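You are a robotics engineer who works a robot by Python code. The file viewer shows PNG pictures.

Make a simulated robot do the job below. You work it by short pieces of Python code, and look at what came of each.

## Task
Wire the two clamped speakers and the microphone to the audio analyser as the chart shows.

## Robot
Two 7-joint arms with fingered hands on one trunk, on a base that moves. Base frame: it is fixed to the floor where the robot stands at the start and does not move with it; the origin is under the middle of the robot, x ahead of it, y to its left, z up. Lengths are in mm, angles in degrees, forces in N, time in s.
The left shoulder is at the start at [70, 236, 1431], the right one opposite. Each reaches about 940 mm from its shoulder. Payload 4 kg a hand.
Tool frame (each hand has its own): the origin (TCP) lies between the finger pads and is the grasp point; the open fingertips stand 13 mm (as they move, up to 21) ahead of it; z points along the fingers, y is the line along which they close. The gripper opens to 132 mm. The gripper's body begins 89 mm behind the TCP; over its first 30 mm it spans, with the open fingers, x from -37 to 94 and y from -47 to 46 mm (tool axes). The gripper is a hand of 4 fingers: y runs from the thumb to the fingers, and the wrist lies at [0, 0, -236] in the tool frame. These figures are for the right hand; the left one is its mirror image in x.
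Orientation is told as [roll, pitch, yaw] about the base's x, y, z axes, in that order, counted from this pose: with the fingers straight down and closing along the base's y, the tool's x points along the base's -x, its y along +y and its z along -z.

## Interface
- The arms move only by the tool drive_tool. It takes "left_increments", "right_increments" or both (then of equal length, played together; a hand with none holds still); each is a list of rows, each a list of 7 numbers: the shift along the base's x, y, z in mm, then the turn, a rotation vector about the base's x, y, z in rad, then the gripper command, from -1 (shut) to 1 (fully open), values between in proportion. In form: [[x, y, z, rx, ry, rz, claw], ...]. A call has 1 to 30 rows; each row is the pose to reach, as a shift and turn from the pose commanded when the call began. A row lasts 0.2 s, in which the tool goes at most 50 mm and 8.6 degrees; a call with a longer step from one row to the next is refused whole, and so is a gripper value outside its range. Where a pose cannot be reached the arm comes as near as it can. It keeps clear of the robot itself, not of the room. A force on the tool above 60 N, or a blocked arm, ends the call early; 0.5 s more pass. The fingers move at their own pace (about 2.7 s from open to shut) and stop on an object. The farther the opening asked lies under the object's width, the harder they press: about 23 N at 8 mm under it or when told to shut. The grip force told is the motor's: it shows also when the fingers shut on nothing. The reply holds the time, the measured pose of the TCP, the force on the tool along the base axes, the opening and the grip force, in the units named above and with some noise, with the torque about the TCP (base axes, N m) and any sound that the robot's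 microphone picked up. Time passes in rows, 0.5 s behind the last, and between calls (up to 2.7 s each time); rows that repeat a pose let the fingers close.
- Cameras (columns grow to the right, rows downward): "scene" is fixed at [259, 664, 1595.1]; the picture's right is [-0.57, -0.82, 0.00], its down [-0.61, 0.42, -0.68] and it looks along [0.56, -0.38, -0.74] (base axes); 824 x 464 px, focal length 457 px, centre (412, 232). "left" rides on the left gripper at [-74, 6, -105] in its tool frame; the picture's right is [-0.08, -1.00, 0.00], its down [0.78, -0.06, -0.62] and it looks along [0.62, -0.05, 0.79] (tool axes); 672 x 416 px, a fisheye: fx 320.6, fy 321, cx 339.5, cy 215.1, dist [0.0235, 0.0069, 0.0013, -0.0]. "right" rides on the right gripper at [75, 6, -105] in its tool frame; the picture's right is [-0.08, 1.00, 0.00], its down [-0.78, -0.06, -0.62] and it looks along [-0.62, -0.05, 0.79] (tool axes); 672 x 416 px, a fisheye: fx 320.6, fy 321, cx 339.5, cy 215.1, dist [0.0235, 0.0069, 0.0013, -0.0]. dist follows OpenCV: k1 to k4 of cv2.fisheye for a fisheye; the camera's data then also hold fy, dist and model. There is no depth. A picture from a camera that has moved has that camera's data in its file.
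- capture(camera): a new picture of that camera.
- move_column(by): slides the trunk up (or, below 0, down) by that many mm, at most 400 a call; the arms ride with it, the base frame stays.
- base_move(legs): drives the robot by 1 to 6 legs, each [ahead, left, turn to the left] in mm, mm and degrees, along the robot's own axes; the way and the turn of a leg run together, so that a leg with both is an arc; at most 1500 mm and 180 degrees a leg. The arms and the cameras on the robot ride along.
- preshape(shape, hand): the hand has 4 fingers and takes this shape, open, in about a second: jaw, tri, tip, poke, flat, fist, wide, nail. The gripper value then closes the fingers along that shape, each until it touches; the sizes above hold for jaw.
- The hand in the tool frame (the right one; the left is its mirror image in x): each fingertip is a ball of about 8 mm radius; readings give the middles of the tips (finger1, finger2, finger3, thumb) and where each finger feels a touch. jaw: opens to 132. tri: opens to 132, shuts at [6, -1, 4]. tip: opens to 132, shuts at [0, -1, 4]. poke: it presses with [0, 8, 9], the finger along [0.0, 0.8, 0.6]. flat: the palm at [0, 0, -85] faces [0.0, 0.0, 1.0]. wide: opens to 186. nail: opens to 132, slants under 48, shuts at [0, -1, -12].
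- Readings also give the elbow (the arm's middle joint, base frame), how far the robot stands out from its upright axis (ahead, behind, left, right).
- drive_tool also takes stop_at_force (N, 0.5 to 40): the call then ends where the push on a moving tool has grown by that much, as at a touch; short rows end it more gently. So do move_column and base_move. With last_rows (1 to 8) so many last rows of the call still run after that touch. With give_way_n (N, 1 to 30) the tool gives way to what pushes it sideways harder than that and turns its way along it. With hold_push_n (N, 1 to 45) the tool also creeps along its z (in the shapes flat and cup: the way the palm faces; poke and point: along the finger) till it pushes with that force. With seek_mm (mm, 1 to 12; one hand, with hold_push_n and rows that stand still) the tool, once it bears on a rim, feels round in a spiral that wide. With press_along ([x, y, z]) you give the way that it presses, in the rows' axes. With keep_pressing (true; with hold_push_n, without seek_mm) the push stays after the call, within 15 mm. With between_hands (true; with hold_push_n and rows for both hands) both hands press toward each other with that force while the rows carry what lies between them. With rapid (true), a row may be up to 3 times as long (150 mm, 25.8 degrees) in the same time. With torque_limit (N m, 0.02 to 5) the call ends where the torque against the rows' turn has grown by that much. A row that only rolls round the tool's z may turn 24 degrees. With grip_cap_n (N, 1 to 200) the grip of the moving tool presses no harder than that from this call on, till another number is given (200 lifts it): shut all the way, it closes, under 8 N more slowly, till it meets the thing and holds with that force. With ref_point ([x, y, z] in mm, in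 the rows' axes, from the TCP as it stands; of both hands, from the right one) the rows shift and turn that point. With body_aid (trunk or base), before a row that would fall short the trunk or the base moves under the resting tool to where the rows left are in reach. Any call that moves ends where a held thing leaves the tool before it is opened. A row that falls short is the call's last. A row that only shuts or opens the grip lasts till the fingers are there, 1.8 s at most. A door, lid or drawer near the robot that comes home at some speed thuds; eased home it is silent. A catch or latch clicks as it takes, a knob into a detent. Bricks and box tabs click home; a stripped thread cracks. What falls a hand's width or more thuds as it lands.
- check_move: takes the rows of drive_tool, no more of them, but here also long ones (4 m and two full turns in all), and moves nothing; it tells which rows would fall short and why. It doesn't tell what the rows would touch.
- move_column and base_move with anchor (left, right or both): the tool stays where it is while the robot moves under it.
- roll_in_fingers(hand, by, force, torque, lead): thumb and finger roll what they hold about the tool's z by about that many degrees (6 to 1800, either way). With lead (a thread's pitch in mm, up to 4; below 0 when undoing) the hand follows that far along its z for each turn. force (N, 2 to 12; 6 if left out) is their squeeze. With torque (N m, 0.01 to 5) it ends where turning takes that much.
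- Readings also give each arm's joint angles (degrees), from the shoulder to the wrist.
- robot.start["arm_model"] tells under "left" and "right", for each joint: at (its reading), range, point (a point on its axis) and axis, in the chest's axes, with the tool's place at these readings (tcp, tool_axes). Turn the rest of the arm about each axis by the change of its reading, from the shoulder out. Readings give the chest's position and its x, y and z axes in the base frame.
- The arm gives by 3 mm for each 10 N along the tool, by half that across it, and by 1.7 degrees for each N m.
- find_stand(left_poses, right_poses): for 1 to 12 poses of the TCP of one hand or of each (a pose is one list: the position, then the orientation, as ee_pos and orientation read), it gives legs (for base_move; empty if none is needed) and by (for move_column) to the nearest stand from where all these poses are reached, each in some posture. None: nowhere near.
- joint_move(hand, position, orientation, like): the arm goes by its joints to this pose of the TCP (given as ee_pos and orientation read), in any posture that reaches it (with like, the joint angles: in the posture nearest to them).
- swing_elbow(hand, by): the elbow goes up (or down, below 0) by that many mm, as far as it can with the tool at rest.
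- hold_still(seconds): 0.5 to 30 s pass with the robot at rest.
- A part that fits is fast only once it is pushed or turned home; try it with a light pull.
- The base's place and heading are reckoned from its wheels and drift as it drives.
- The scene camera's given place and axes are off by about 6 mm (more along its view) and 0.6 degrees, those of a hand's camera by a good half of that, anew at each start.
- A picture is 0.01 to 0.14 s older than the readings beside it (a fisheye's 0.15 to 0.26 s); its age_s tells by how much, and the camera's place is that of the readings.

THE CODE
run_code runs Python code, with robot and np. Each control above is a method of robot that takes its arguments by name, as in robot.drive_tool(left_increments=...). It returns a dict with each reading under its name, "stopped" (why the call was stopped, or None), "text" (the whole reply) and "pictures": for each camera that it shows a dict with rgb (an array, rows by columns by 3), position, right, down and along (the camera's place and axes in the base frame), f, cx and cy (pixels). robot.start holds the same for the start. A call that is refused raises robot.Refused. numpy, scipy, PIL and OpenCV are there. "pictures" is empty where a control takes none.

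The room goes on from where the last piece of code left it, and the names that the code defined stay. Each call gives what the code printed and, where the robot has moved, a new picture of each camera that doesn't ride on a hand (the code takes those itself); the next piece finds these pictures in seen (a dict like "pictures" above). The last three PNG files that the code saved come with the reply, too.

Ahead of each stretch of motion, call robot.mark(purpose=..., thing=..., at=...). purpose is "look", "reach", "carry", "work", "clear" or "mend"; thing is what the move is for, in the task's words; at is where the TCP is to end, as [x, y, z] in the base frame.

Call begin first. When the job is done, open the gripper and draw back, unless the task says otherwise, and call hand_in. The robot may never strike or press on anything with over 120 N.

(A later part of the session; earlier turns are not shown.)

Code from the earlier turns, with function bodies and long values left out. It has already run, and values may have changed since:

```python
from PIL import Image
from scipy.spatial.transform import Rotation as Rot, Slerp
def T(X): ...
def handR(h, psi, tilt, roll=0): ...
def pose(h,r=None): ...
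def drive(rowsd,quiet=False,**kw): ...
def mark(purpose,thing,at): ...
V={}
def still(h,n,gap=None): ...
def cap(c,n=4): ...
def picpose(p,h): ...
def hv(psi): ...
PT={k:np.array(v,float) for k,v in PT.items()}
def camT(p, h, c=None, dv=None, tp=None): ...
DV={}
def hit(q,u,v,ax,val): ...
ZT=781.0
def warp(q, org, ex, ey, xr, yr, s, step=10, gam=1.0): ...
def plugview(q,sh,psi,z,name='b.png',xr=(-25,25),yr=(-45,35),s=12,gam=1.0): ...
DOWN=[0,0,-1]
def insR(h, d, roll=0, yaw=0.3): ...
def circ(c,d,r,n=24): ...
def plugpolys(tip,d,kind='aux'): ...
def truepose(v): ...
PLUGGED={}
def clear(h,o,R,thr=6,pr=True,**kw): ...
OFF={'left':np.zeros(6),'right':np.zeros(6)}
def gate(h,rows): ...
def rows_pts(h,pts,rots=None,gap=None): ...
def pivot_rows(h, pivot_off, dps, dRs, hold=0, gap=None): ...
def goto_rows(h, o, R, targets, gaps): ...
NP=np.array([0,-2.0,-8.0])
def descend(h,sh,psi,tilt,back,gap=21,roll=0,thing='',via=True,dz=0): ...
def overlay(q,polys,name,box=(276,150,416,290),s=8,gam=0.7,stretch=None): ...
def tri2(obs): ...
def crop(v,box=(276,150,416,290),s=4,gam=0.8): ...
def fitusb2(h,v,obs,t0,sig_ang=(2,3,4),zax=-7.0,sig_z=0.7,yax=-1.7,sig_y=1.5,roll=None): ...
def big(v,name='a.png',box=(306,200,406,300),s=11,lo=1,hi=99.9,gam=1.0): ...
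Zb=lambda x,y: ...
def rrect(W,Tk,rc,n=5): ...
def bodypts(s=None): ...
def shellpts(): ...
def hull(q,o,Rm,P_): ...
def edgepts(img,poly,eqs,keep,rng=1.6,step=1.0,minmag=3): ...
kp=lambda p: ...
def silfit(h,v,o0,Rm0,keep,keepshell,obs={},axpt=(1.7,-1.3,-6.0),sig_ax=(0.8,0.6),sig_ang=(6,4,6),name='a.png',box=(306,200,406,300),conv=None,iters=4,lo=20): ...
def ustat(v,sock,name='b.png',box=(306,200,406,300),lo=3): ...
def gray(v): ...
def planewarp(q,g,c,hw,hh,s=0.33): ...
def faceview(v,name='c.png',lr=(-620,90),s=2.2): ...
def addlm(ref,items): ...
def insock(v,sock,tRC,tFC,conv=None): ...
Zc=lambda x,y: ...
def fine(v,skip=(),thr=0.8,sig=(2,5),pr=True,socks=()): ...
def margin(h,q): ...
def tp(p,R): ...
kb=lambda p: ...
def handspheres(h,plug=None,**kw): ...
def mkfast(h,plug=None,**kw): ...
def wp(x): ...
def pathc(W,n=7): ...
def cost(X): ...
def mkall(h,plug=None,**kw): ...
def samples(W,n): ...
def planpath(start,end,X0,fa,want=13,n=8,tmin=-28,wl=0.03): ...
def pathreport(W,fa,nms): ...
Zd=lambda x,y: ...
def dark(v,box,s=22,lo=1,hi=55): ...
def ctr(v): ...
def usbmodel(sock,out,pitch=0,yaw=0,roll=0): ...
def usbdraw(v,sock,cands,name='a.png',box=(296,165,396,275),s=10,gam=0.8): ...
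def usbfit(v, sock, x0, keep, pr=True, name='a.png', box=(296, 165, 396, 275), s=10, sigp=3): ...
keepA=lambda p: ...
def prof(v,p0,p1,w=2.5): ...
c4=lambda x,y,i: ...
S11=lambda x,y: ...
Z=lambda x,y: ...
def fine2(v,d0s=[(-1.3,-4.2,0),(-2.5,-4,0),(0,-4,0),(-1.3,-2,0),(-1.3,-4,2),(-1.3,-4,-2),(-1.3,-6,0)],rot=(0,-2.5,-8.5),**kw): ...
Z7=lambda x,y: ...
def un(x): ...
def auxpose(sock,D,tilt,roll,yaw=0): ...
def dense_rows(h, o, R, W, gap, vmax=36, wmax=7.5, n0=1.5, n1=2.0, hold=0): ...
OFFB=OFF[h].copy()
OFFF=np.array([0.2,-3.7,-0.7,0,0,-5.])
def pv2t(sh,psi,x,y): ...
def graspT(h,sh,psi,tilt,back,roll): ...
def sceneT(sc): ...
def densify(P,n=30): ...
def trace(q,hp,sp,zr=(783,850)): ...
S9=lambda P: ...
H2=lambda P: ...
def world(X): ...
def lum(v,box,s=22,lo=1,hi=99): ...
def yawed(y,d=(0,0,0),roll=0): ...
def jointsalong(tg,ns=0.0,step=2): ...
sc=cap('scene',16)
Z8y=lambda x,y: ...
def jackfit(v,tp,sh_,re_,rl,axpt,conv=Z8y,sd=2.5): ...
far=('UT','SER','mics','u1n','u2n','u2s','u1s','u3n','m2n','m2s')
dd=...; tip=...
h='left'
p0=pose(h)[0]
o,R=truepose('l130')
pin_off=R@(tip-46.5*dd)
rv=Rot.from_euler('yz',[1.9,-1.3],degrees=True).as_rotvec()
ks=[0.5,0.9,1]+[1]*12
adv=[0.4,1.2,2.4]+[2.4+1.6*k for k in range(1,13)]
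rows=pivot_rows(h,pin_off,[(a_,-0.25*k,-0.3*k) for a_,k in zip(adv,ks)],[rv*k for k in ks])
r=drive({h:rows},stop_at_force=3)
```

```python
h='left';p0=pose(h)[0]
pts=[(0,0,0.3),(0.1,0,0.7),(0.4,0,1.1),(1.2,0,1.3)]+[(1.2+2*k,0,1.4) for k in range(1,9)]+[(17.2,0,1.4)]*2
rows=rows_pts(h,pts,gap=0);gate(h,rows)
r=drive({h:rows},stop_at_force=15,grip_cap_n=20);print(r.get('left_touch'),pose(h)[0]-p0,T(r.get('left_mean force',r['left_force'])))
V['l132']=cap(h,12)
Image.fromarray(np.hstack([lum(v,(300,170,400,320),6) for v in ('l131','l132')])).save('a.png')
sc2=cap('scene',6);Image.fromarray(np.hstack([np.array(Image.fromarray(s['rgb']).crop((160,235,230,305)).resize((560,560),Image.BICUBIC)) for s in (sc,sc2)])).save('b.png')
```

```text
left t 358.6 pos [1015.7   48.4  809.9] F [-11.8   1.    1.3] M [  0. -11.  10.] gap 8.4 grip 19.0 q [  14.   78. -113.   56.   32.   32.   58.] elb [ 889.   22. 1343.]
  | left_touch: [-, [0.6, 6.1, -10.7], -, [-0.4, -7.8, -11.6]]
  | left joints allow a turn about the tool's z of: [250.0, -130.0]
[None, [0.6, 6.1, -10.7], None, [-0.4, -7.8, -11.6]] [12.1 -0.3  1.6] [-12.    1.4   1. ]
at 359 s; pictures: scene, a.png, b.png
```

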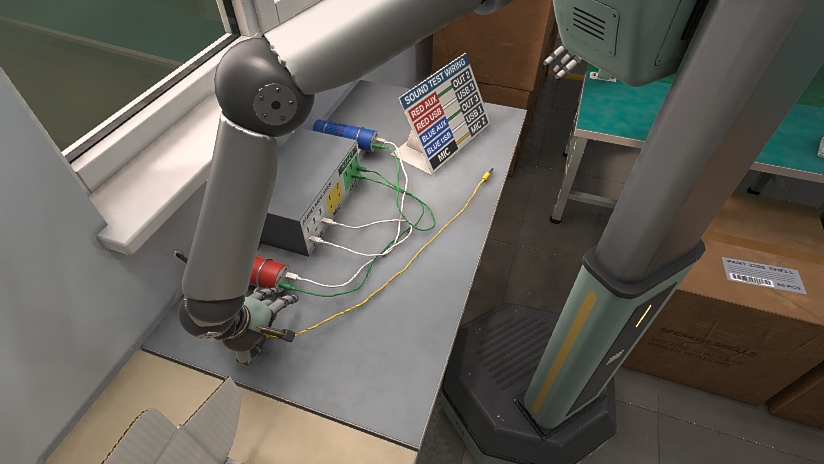

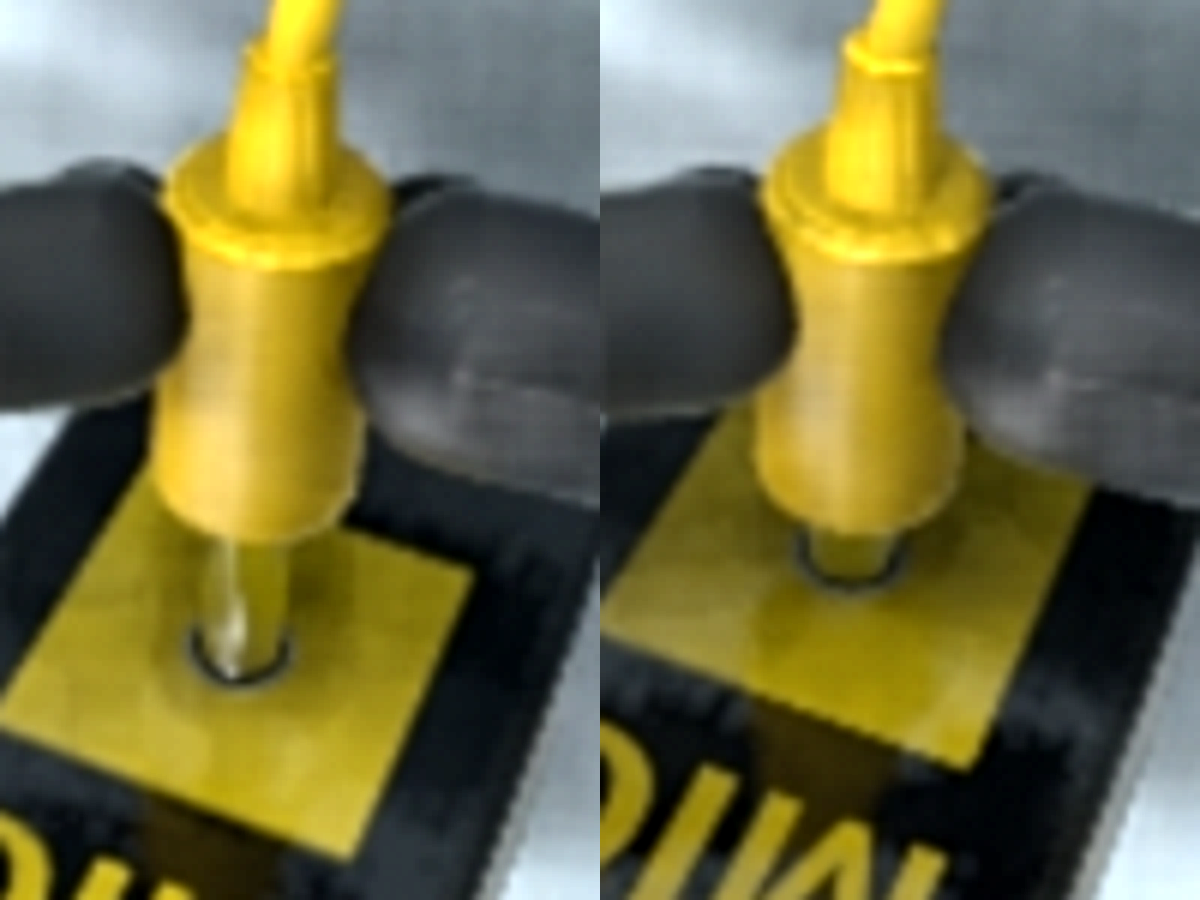

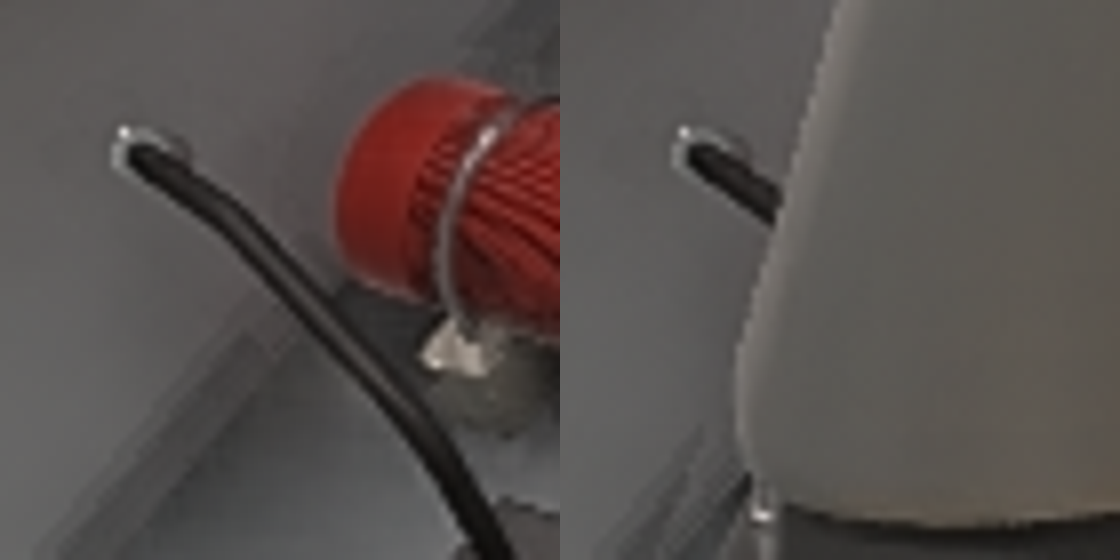

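```python
h='left';p0=pose(h)[0]
rows=rows_pts(h,[(2*k,0.04*k,0.06*k) for k in range(1,10)]+[(18,0.36,0.54)]*3,gap=0);gate(h,rows)
r=drive({h:rows},stop_at_force=13,grip_cap_n=200);print(r.get('left_touch'),pose(h)[0]-p0,T(r.get('left_mean force',r['left_force'])))
V['l133']=cap(h,12)
Image.fromarray(np.hstack([lum(v,(300,170,400,320),6) for v in ('l132','l133')])).save('a.png')
```

```text
left t 361.2 pos [1029.5   48.7  809.3] F [-19.5   1.    3.8] M [  1. -17.   7.] gap 8.5 grip 22.9 q [  14.   76. -112.   52.   31.   35.   60.] elb [ 891.   16. 1334.]
  | left_touch: [-, [0.5, 5.9, -10.3], -, [-0.4, -8.1, -10.5]]
  | left joints allow a turn about the tool's z of: [250.0, -130.0]
  | heard: snap
[None, [0.5, 5.9, -10.3], None, [-0.4, -8.1, -10.5]] [13.8  0.3 -0.6] [-18.5   1.3   3.2]
at 361 s; pictures: scene, a.png
```

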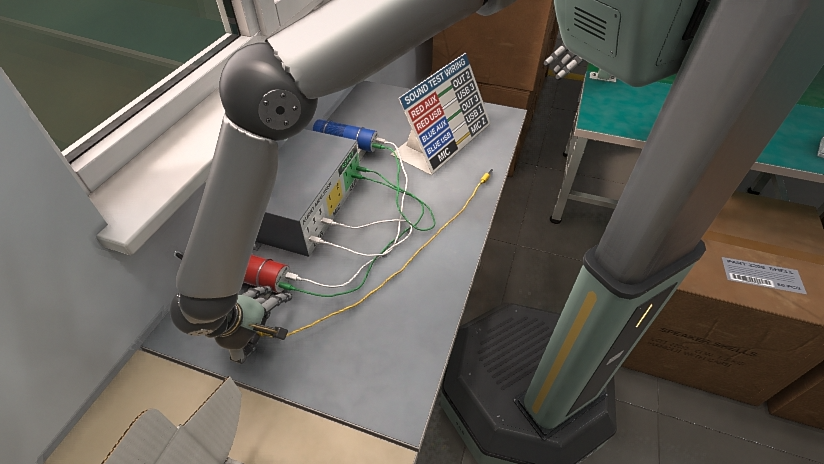

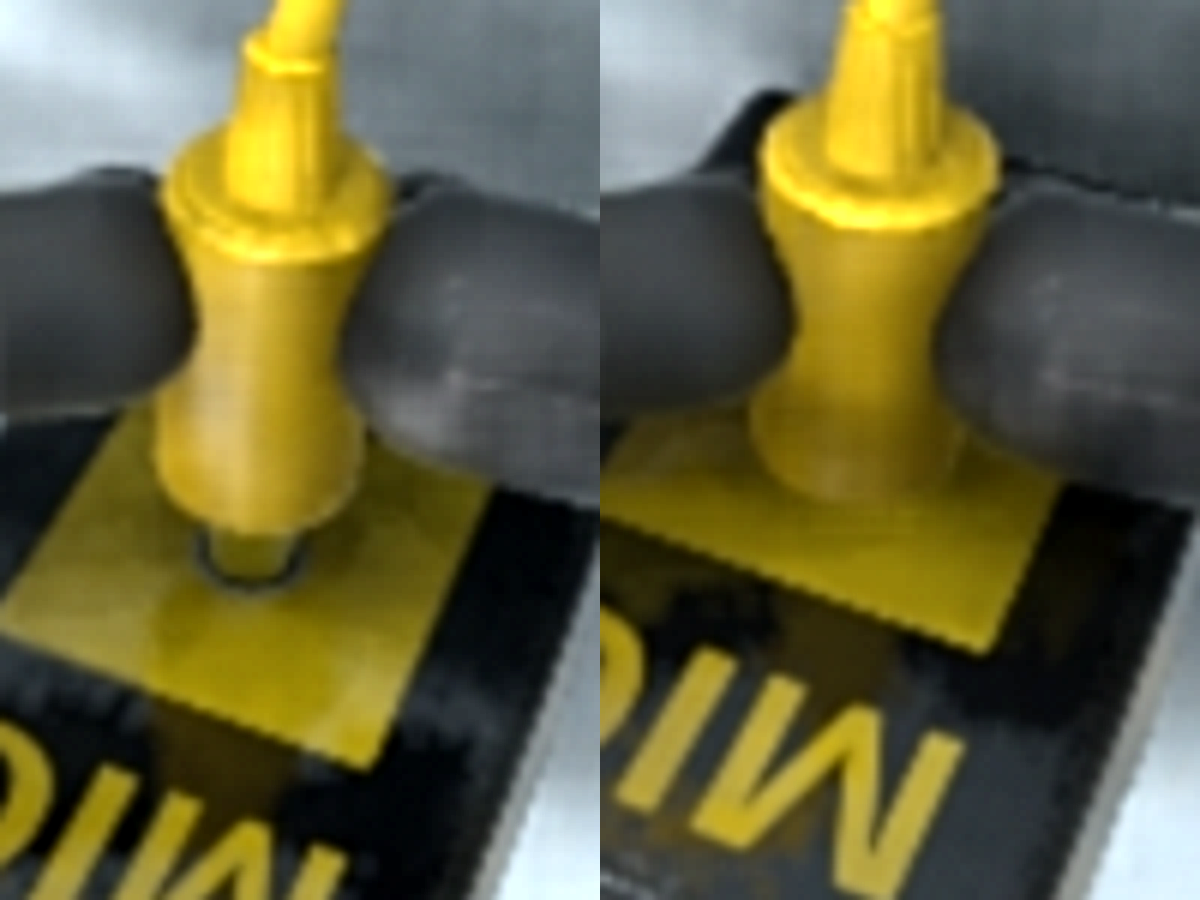

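```python
h='left';p0=pose(h)[0];d=11.8
r=drive({h:rows_pts(h,[(-d*k,0.2*k,0.3*k) for k in (0.35,0.7,0.9,1,1,1,1)])});print('moved',pose(h)[0]-p0,T(r['left_mean force']))
V['l134']=cap(h,12)
Image.fromarray(np.hstack([lum(v,(300,160,400,310),5) for v in ('l133','l134')])).save('a.png')
sc=cap('scene',12);scT=sceneT(sc)
Image.fromarray(warp(scT,[0,0,784],[0,-1,0],[1,0,0],(-200,700),(660,1100),1.7,50)).save('b.png')
c=hit(scT,486,177,2,ZT+7.3);print(c);plugview(scT,c[:2],-100,ZT+7.3,name='c.png',xr=(-30,30),yr=(-60,55),s=7)
```

```text
left t 362.7 pos [1029.    48.9  810.1] F [-1.3  1.7  0.1] M [3. 1. 5.] gap 7.8 grip 23.0 q [  14.   77. -112.   54.   31.   33.   59.] elb [ 890.   19. 1336.]
  | left_touch: [-, [1.8, 5.9, -10.1], -, [0.8, -7.2, -10.7]]
  | left joints allow a turn about the tool's z of: [250.0, -130.0]
moved [-0.5  0.2  0.8] [-1.8  2.2 -0. ]
[ 722.1 -566.6  788.3]
at 363 s; pictures: scene, a.png, b.png, c.png
```

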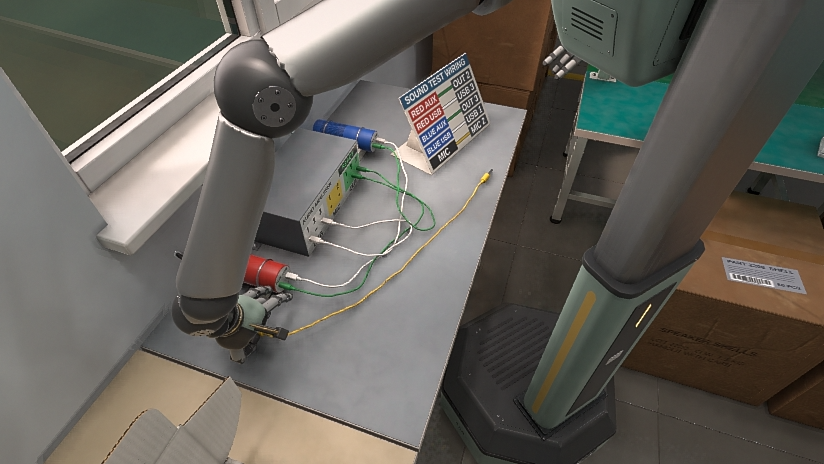

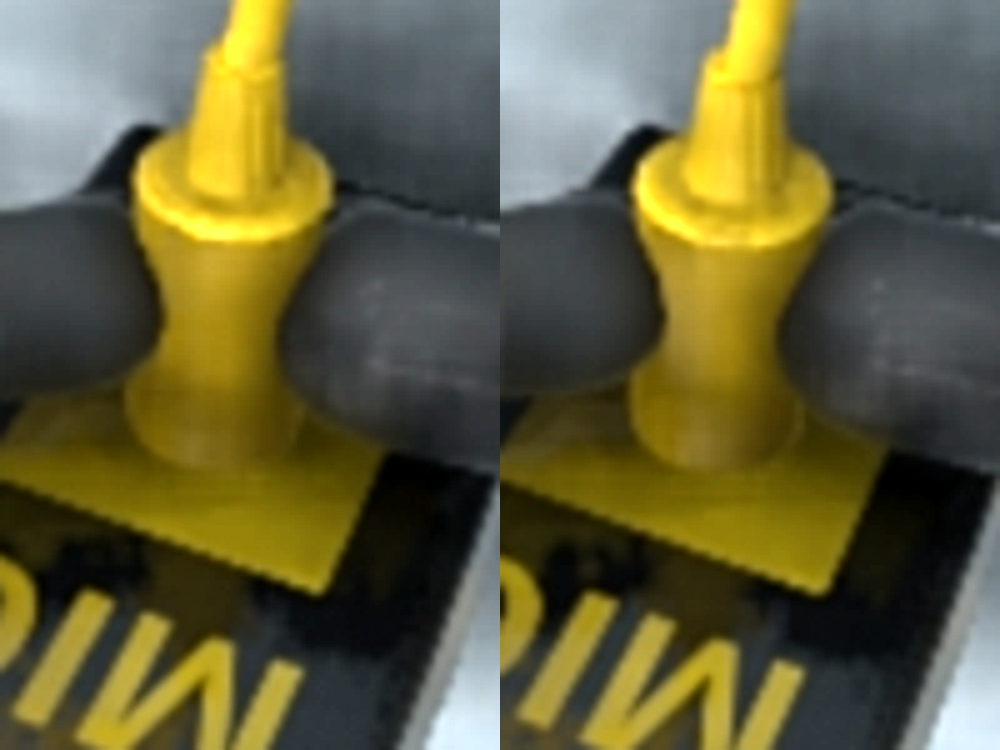

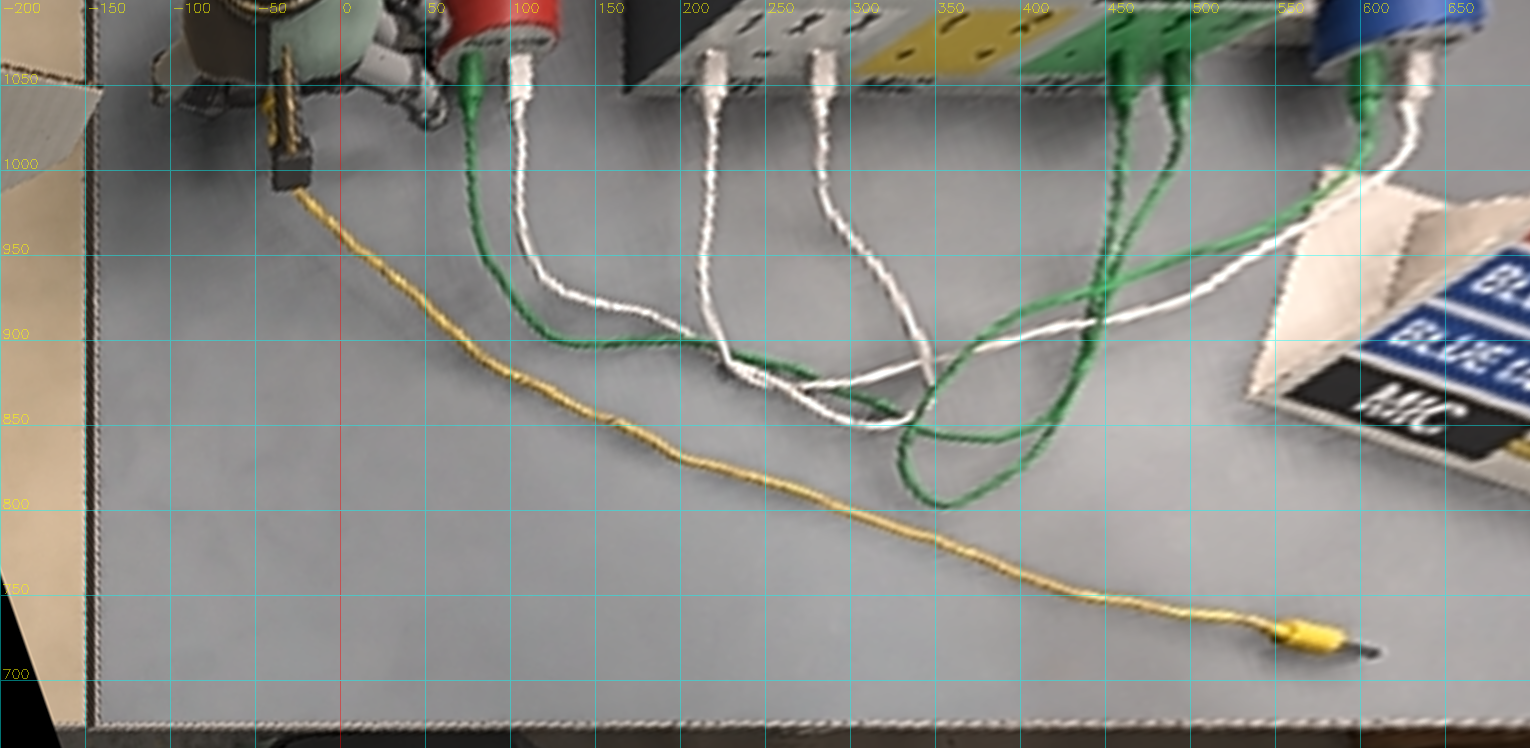

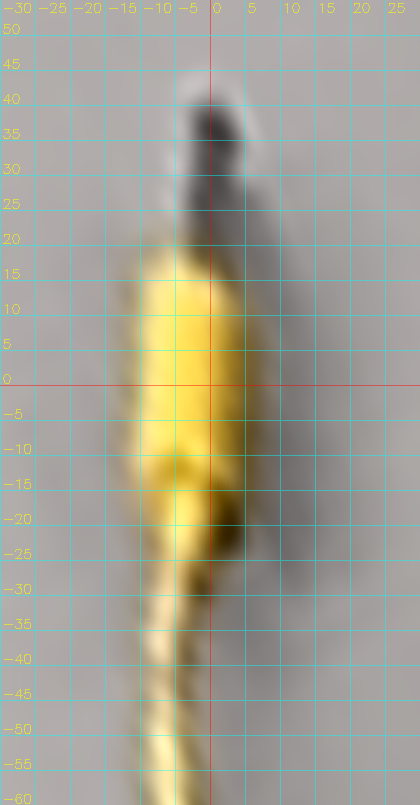

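```python
h='left';p0=pose(h)[0]
r=drive({h:rows_pts(h,[(-2.6*k,0.3*k,0) for k in (0.5,0.9,1,1,1)])});print('moved',pose(h)[0]-p0,T(r['left_mean force']))
V['l135']=cap(h,12)
Image.fromarray(np.hstack([lum(v,(300,160,400,310),5) for v in ('l133','l135')])).save('a.png')
o,R=pose(h);o=o+np.array([0.5,-3,0.5]);oc=o+[-1.2,0,0];up=-R[:,2]
fa,nms=mkall(h,gap=20,sq=0)
pre=[(o,R),(o,R),(o+[-1.5,0,0]+3.5*up,R),(o+[-5,0,0]+12*up,R),(o+[-12,0,0]+23*up,R)]
for p,Rx in pre: print(np.round(p),clear(h,p,Rx,thr=10,gap=20,sq=0,pr=False))
PLUGGED['mic']=(7.3,25)
shY=pv2t(c[:2],-100,-1,4)[:2];psiY=-104;print(shY)
Rh=handR(h,psiY,8,-2.3);oh=np.array([shY[0],shY[1],ZT+5+34])-(21+7)*hv(psiY)-Rh@NP
W=[wp((985,40,858,-4,8,-20)),wp((900,-90,888,-28,8,-12)),wp((800,-330,888,-75,8,-4)),wp((742,-490,850,-100,8,-2)),(oh+[1,0.5,0],Rh)]
tg=dense_rows(h,*pre[-1],W,24,vmax=42,n0=1.5,n1=3,hold=2);print(len(tg))
D=fa(np.array([p for p,_ in tg]),np.array([x for _,x in tg]));print({k:(round(float(d.min())),int(d.min(1).argmin()),str(nms[d.min(0).argmin()])) for k,d in D.items() if d.min()<40})
jointsalong(tg,0,3)
rows=goto_rows(h,oc,R,pre+tg,[20]*5+[24]*len(tg));print(len(rows),robot.check_move(left_increments=rows[:30])['text'])
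```

```text
left t 363.8 pos [1028.8   48.8  810.3] F [1.4 1.7 0. ] M [3. 1. 1.] gap 7.8 grip 23.3 q [  14.   77. -112.   54.   31.   33.   58.] elb [ 888.   22. 1339.]
  | left_touch: [-, [1.0, 4.7, -10.9], -, [0.4, -7.9, -10.6]]
  | left joints allow a turn about the tool's z of: [250.0, -130.0]
moved [-0.3 -0.   0.2] [ 1.3  2.4 -0.6]
[1029.   46.  811.] [(6.6, 'thumb', 'micbox'), (8.0, 'finger', 'micbox'), (8.4, 'spNdist', 'red')]
[1029.   46.  811.] [(6.6, 'thumb', 'micbox'), (8.0, 'finger', 'micbox'), (8.4, 'spNdist', 'red')]
[1027.   47.  814.] [(8.4, 'thumb', 'micbox'), (9.4, 'finger', 'micbox')]
[1023.   50.  822.] []
[1015.   55.  832.] []
[ 722.4 -570.7]
22
{'table': (34, 19, 'thumb'), 'micbox': (32, 0, 'thumb'), 'plug mic': (22, 0, 'thumb')}
0 [  20.   85. -115.   67.   27.   29.   52.] 0.1 [ 884.   33. 1384.] 32
3 [  27.   98. -110.   99.    6.   10.   22.] 0.0 [ 867.   53. 1455.] 37
6 [  28.   97. -103.  118.   -7.  -10.    5.] 0.0 [ 871.   49. 1453.] 26
9 [ 32.  86. -97. 127. -21. -29.  -3.] 0.0 [ 899.   21. 1394.] 17
12 [ 39.  65. -94. 127. -43. -42.   1.] 0.0 [ 935.  -64. 1307.] 17
15 [ 43.  42. -94. 115. -57. -44.   2.] 0.0 [ 940. -189. 1239.] 27
18 [ 44.  27. -95.  99. -56. -41.  -7.] 0.0 [ 914. -267. 1208.] 28
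21 [ 44.  26. -95.  97. -55. -40.  -8.] 0.0 [ 911. -275. 1207.] 29
27 every row is in reach
left fingertips at the last pose, as now bent (base frame): [[824.0, -15.0, 807.0], [896.0, -8.0, 823.0], [842.0, -57.0, 814.0], [919.0, 2.0, 824.0]]
at 364 s; pictures: scene, a.png
```

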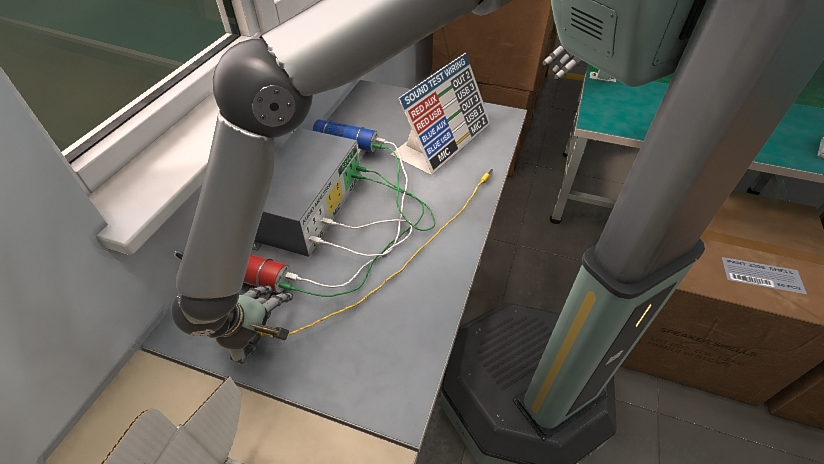

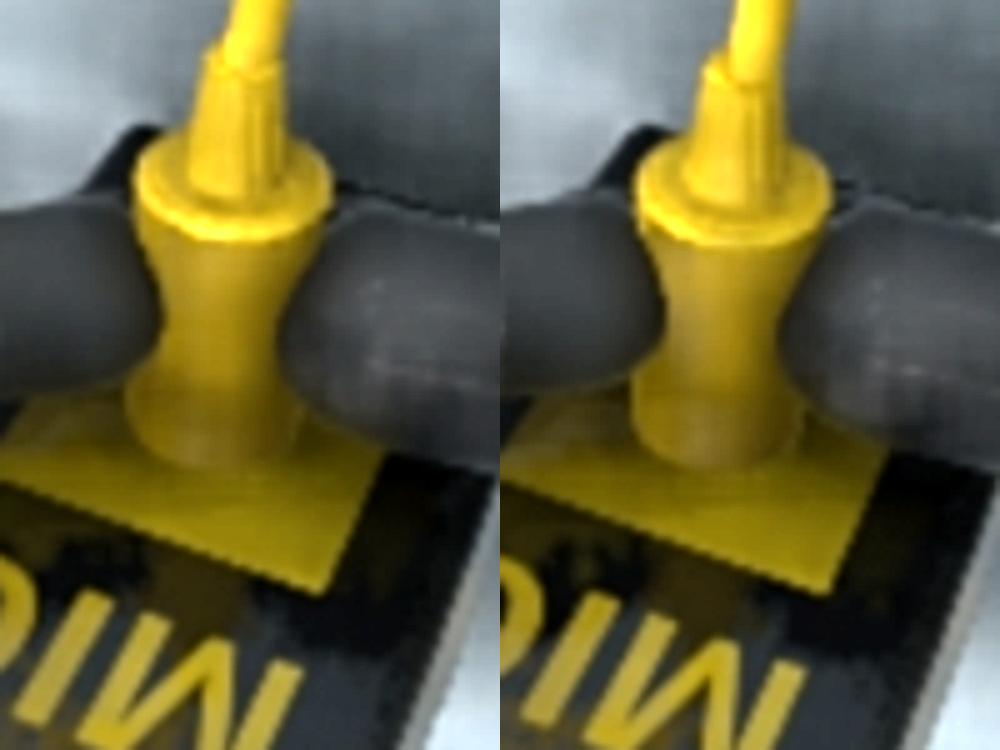

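```python
h='left'
rows=goto_rows(h,oc,R,pre,[20]*5);gate(h,rows)
mark('clear','yellow plug in the microphone',pre[-1][0])
r=drive({h:rows})
V['l136']=cap(h,6);Image.fromarray(crop('l136',(256,130,436,320),5,0.7)).save('a.png')
if not r.get('stopped') and np.linalg.norm(r['left_force'])<1.8:
    rows=goto_rows(h,*pre[-1],tg,[24]*len(tg));gate(h,rows)
    mark('reach','yellow cable, plug for MIC 2',oh)
    r=drive({h:rows})
    V['l137']=cap(h,10);OFF[h]=OFFF.copy()
    plugview(camT(V['l137'],h,dv=OFF[h]),shY,psiY,ZT+7.3,xr=(-30,30),yr=(-55,40))
```

```text
left t 365.3 pos [1012.8   57.8  831.9] F [-0.3 -0.4  0.7] M [0. 2. 3.] gap 20.9 grip 0.0 q [  15.   82. -113.   61.   31.   32.   56.] elb [ 891.   33. 1363.]
  | left joints allow a turn about the tool's z of: [240.0, -120.0]
left t 370.4 pos [ 726.1 -540.1  810.5] F [ 0.2  0.3 -0.1] M [ 2. -0.  3.] gap 24.5 grip 0.1 q [ 42.  26. -93.  98. -57. -43.  -8.] elb [ 910. -268. 1200.]
  | left joints allow a turn about the tool's z of: [200.0, -340.0]
at 370 s; pictures: scene, a.png, b.png
```

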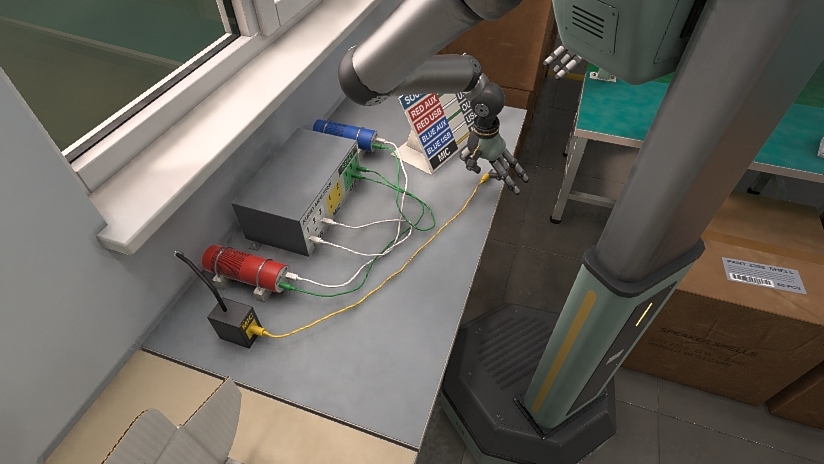

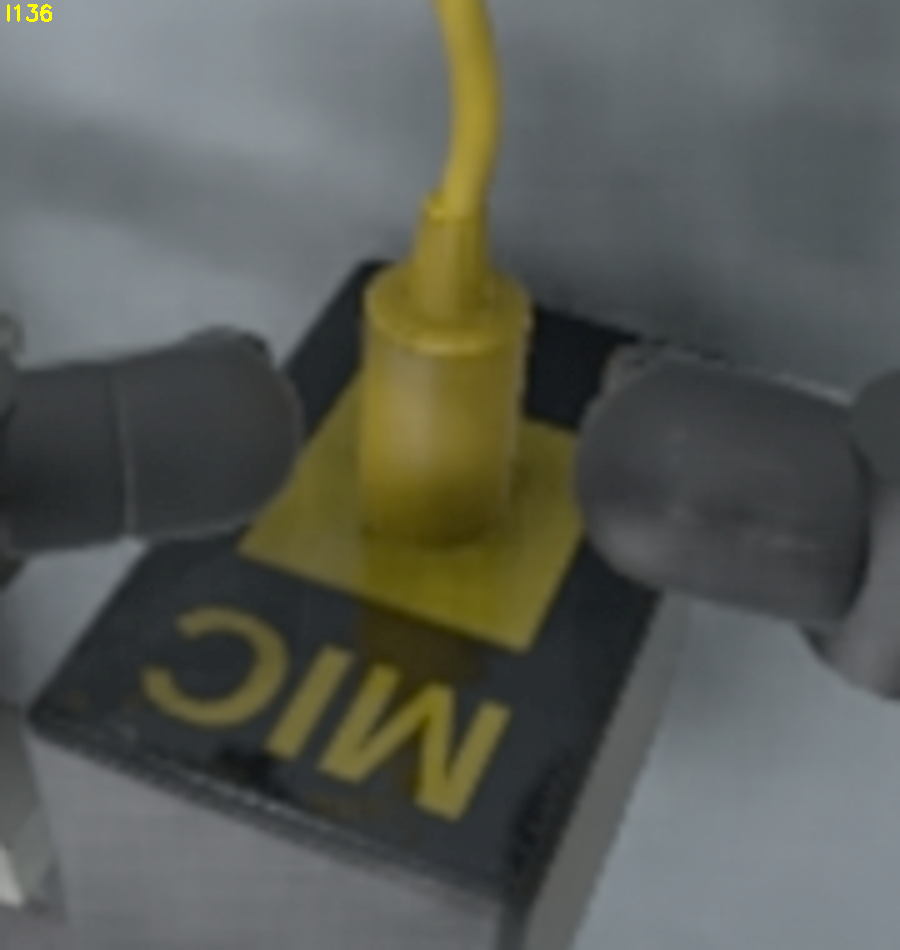

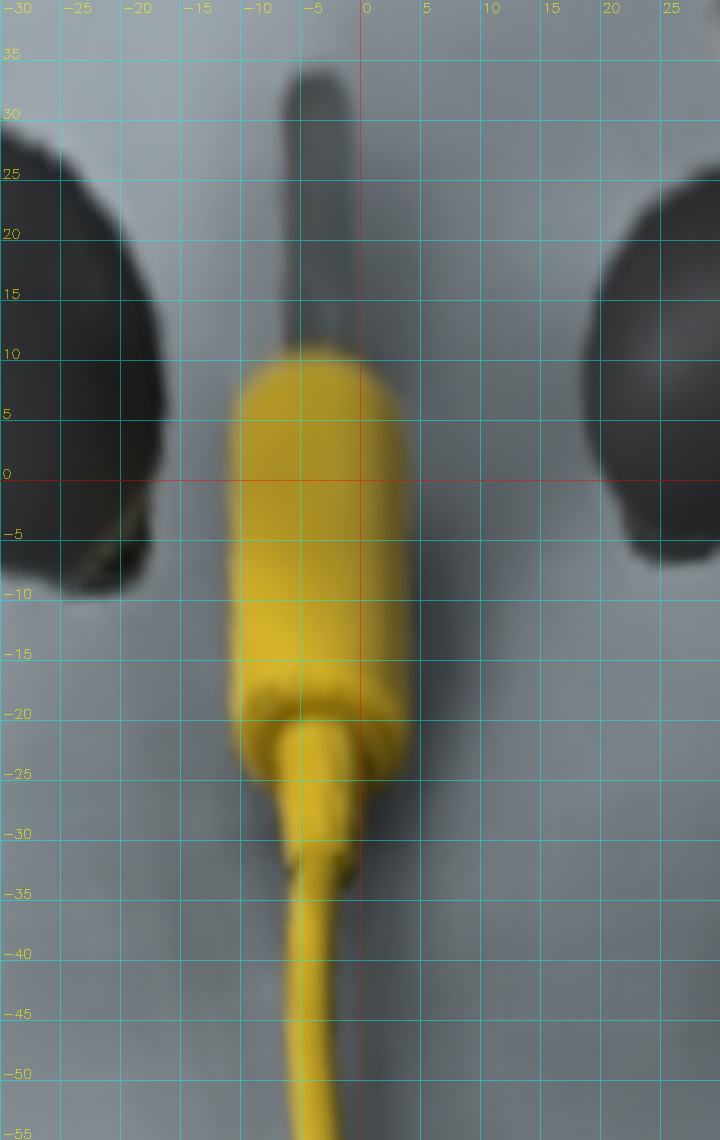

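```python
h='left'
sh=pv2t(shY,psiY,-3.5,4.3)[:2]
r=descend(h,sh,psiY+0.3,8,20.5,gap=24,roll=-2.3,thing='yellow cable, plug for MIC 2');print(r.get('left_touch'))
if r.get('stopped') and abs(pose(h)[0][2]-778)<2.5:
    p_touch,R_touch=pose(h)
    r=drive({h:still(h,4,gap=6)},hold_push_n=4,press_along=DOWN);print(r.get('left_touch'),r['left_fingertips'])
V['l138']=cap(h,8);Image.fromarray(crop('l138',(276,160,416,300),8,0.7)).save('a.png')
```

```text
expected [ 726.9 -552.7  778.3]
STOPPED stopped in row 11 (left hand): the force on the tool changed by as much as was asked; the commanded pose now lies on the row's line, as far along as the tool got
left t 373.4 pos [ 727.  -552.4  776.9] F [0.1 0.  0.9] M [ 0.  0. -1.] gap 24.7 grip 0.0 q [ 40.  23. -95.  90. -50. -40. -15.] elb [ 900. -283. 1190.]
  | left_touch: [-, -, -, [-6.0, -14.6, -2.8]]
  | left joints allow a turn about the tool's z of: [190.0, -330.0]
  | stopped in row 11 (left hand): the force on the tool changed by as much as was asked; the commanded pose now lies on the row's line, as far along as the tool got
[None, None, None, [-6.0, -14.6, -2.8]]
left t 376.1 pos [ 727.7 -552.9  776. ] F [0.9 1.  5.6] M [-1. -7.  4.] gap 10.4 grip 12.6 q [ 40.  23. -95.  90. -49. -40. -15.] elb [ 901. -274. 1188.]
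  | left_touch: [-, [-0.4, 5.8, -12.6], -, [-1.2, -10.1, -11.3]]
  | left joints allow a turn about the tool's z of: [190.0, -320.0]
[None, [-0.4, 5.8, -12.6], None, [-1.2, -10.1, -11.3]] [[-23.0, 80.9, 1.6], [0.5, 10.8, -12.4], [22.9, 89.1, -1.4], [-0.1, -15.8, -14.1]]
at 376 s; pictures: scene, a.png
```

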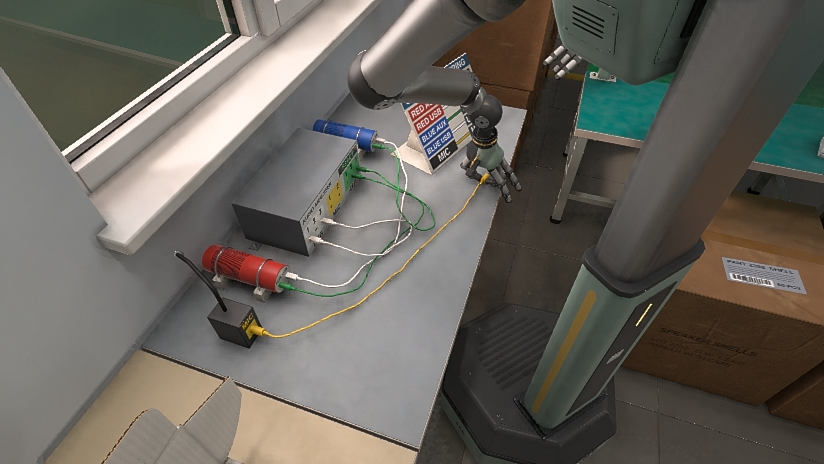

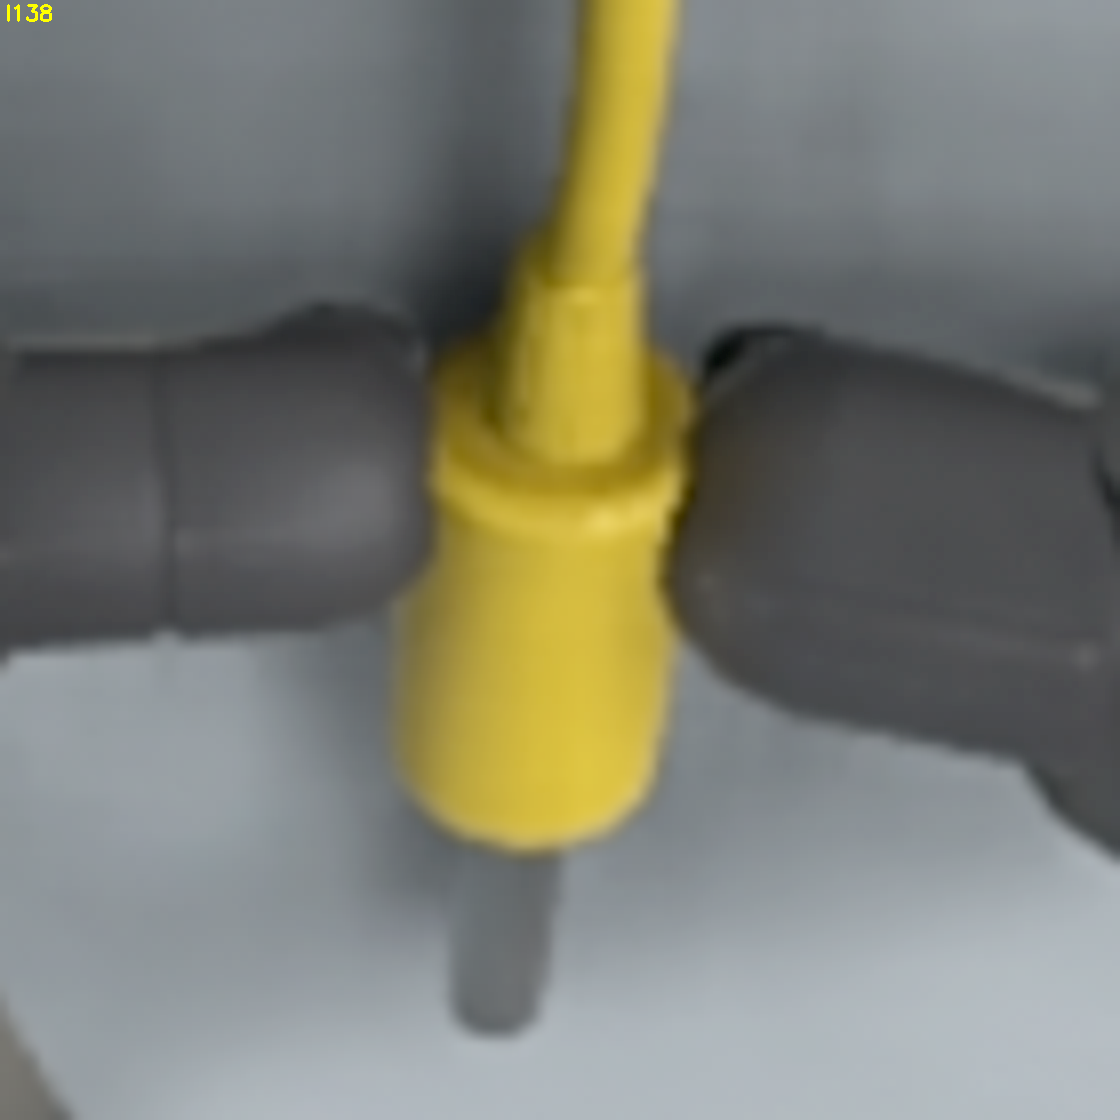

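```python
h='left'
tip,dd=jackfit('l138',(495,998),(530,745),(558,438),(579,270),(0,-1.5,-11.8))
plug=[(tip-s*dd,r_) for s,r_ in ((3,3),(12,3),(21,3),(35,7.3),(48,7.3),(60,4))]
fa,nms=mkall(h,plug=plug,gap=10,sq=1)
R=R_touch;o=p_touch+OFFF[:3]+[0,0,-1.8]
Rf=insR(h,dd,-27,0.3);of=PT['mic2']+[-12,0,0]-Rf@tip;print(of,Rot.from_matrix(Rf@handR('left',0,0,0).T).as_euler('xyz',degrees=True))
pre=[(o+[0,0,4],R),(o+[0,0,11],R)]
W=[(o+[1,4,25],R),wp((748,-505,850,-93,8,-3)),wp((825,-410,892,-58,8,-8)),wp((915,-352,888,-18,8,-19)),(of+[-14,0,34],insR(h,dd,-26,-3)),(of+[1.5,0,0],Rf)]
tg=pre+dense_rows(h,pre[-1][0],R,W,6,vmax=32,n0=1.5,n1=3.5,hold=3);print(len(tg))
D=fa(np.array([p for p,_ in tg]),np.array([x for _,x in tg]));print({k:(round(float(d[3:].min())),int(d[3:].min(1).argmin()),str(nms[d[3:].min(0).argmin()])) for k,d in D.items() if d[3:].min()<30})
jointsalong(tg,0,4)
rows=goto_rows(h,o,R,tg,[6]*len(tg));gate(h,rows)
for dep in (4,12,16):
    ox=PT['mic2']+[dep,0,0]-Rf@tip;print(dep,clear(h,ox,Rf,thr=10,gap=9,pr=False),'| open',clear(h,ox,Rf,thr=10,gap=20,sq=0,pr=False))
```

```text
tip [51.3 -1.4 -4.9] yaw/pitch dev [-0.6 -0.3] res [ 0.3  0.2 -0.6 -0.2  0.5 -0.3  0.1  0.5 -0.  -0.8 -0.  -0.2 -0.1] tip ahead of pinch 51.8
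[ 982.3 -347.4  814.6] [-27.2  -7.1   3.3]
25
{'table': (23, 0, 'spCdist'), 'ana': (16, 18, 'plug'), 'plug out2': (13, 18, 'spNdist'), 'plug usb3': (25, 18, 'thumb'), 'plug out3': (29, 18, 'spNdist'), 'cord green2': (14, 18, 'spCdist'), 'cord green1': (21, 18, 'spCdist')}
0 [ 41.  23. -95.  89. -50. -39. -16.] 0.1 [ 894. -281. 1193.] 34
4 [ 41.  32. -90. 104. -59. -43.  -0.] 0.0 [ 919. -235. 1212.] 25
8 [ 38.  51. -83. 118. -56. -41.  18.] 0.0 [ 937. -131. 1257.] 26
12 [ 32.  67. -79. 120. -42. -32.  28.] 0.0 [ 927.  -48. 1311.] 24
16 [ 25.  76. -77. 115. -25. -22.  40.] 0.0 [ 912.   -9. 1345.] 29
20 [ 20.  70. -77.  98. -10. -13.  44.] 0.0 [ 905.  -21. 1309.] 46
24 [ 20.  69. -77.  97.  -9. -13.  44.] 0.0 [ 905.  -23. 1305.] 47
4 [] | open []
12 [(7.4, 'spNdist', 'ana')] | open [(9.5, 'spNdist', 'ana')]
16 [(3.4, 'spNdist', 'ana'), (7.2, 'spNprox', 'ana'), (8.3, 'spCdist', 'plug out2')] | open [(5.5, 'spNdist', 'ana'), (7.9, 'spNprox', 'ana')]
at 376 s; pictures: scene
```

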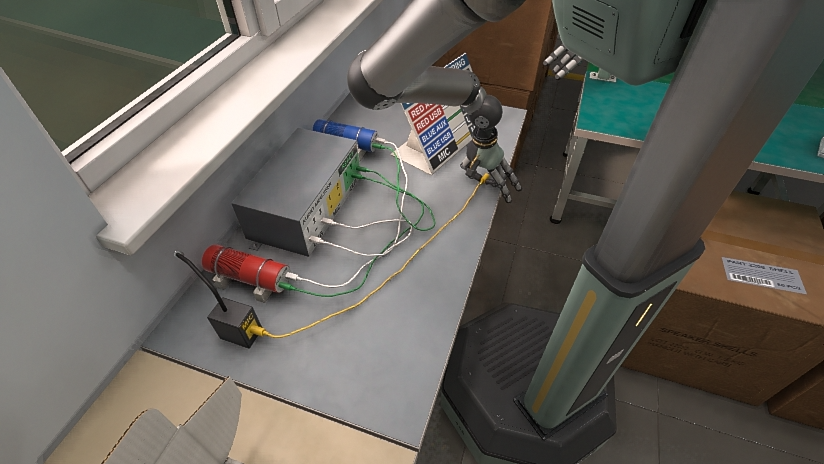

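```python
h='left'
mark('carry','yellow cable, plug for MIC 2',of-OFFB[:3])
r=drive({h:rows});print(r.get('left_touch'))
OFF[h]=np.array([-0.8,-4.5,-0.5,0,0,-7.])
V['l139']=cap(h,14);res=fine2('l139',d0s=[(-0.8,-4.5,-0.5),(1,-4.5,-0.5),(-2.5,-4.5,-0.5),(-1,-2.5,0),(-1,-6.5,0)],rot=(0,-1,-7),skip=('UT','SER','m2s'))
Image.fromarray(crop('l139',(276,160,416,310),8,0.7)).save('a.png');Image.fromarray(V['l139']['rgb']).resize((1344,832),Image.BICUBIC).save('b.png')
```

```text
left t 381.9 pos [ 984.3 -343.9  814.6] F [-0.5 -0.2  0.2] M [ 2. -3.  4.] gap 9.4 grip 9.4 q [ 20.  70. -79.  99.  -8. -14.  45.] elb [ 914.  -18. 1308.]
  | left_touch: [-, [-0.2, 6.4, -11.4], -, [-0.1, -9.3, -11.4]]
  | left joints allow a turn about the tool's z of: [220.0, -130.0]
[None, [-0.2, 6.4, -11.4], None, [-0.1, -9.3, -11.4]]
l139 dv [-2.1 -3.3  1.8 -3.1 -0.7 -4.7] {'u2s': 0.0, 'o3s': 0.0}
l139 true [ 980.4 -347.6  815.9] [-27.4  -7.1   3.1]
at 382 s; pictures: scene, a.png, b.png
```

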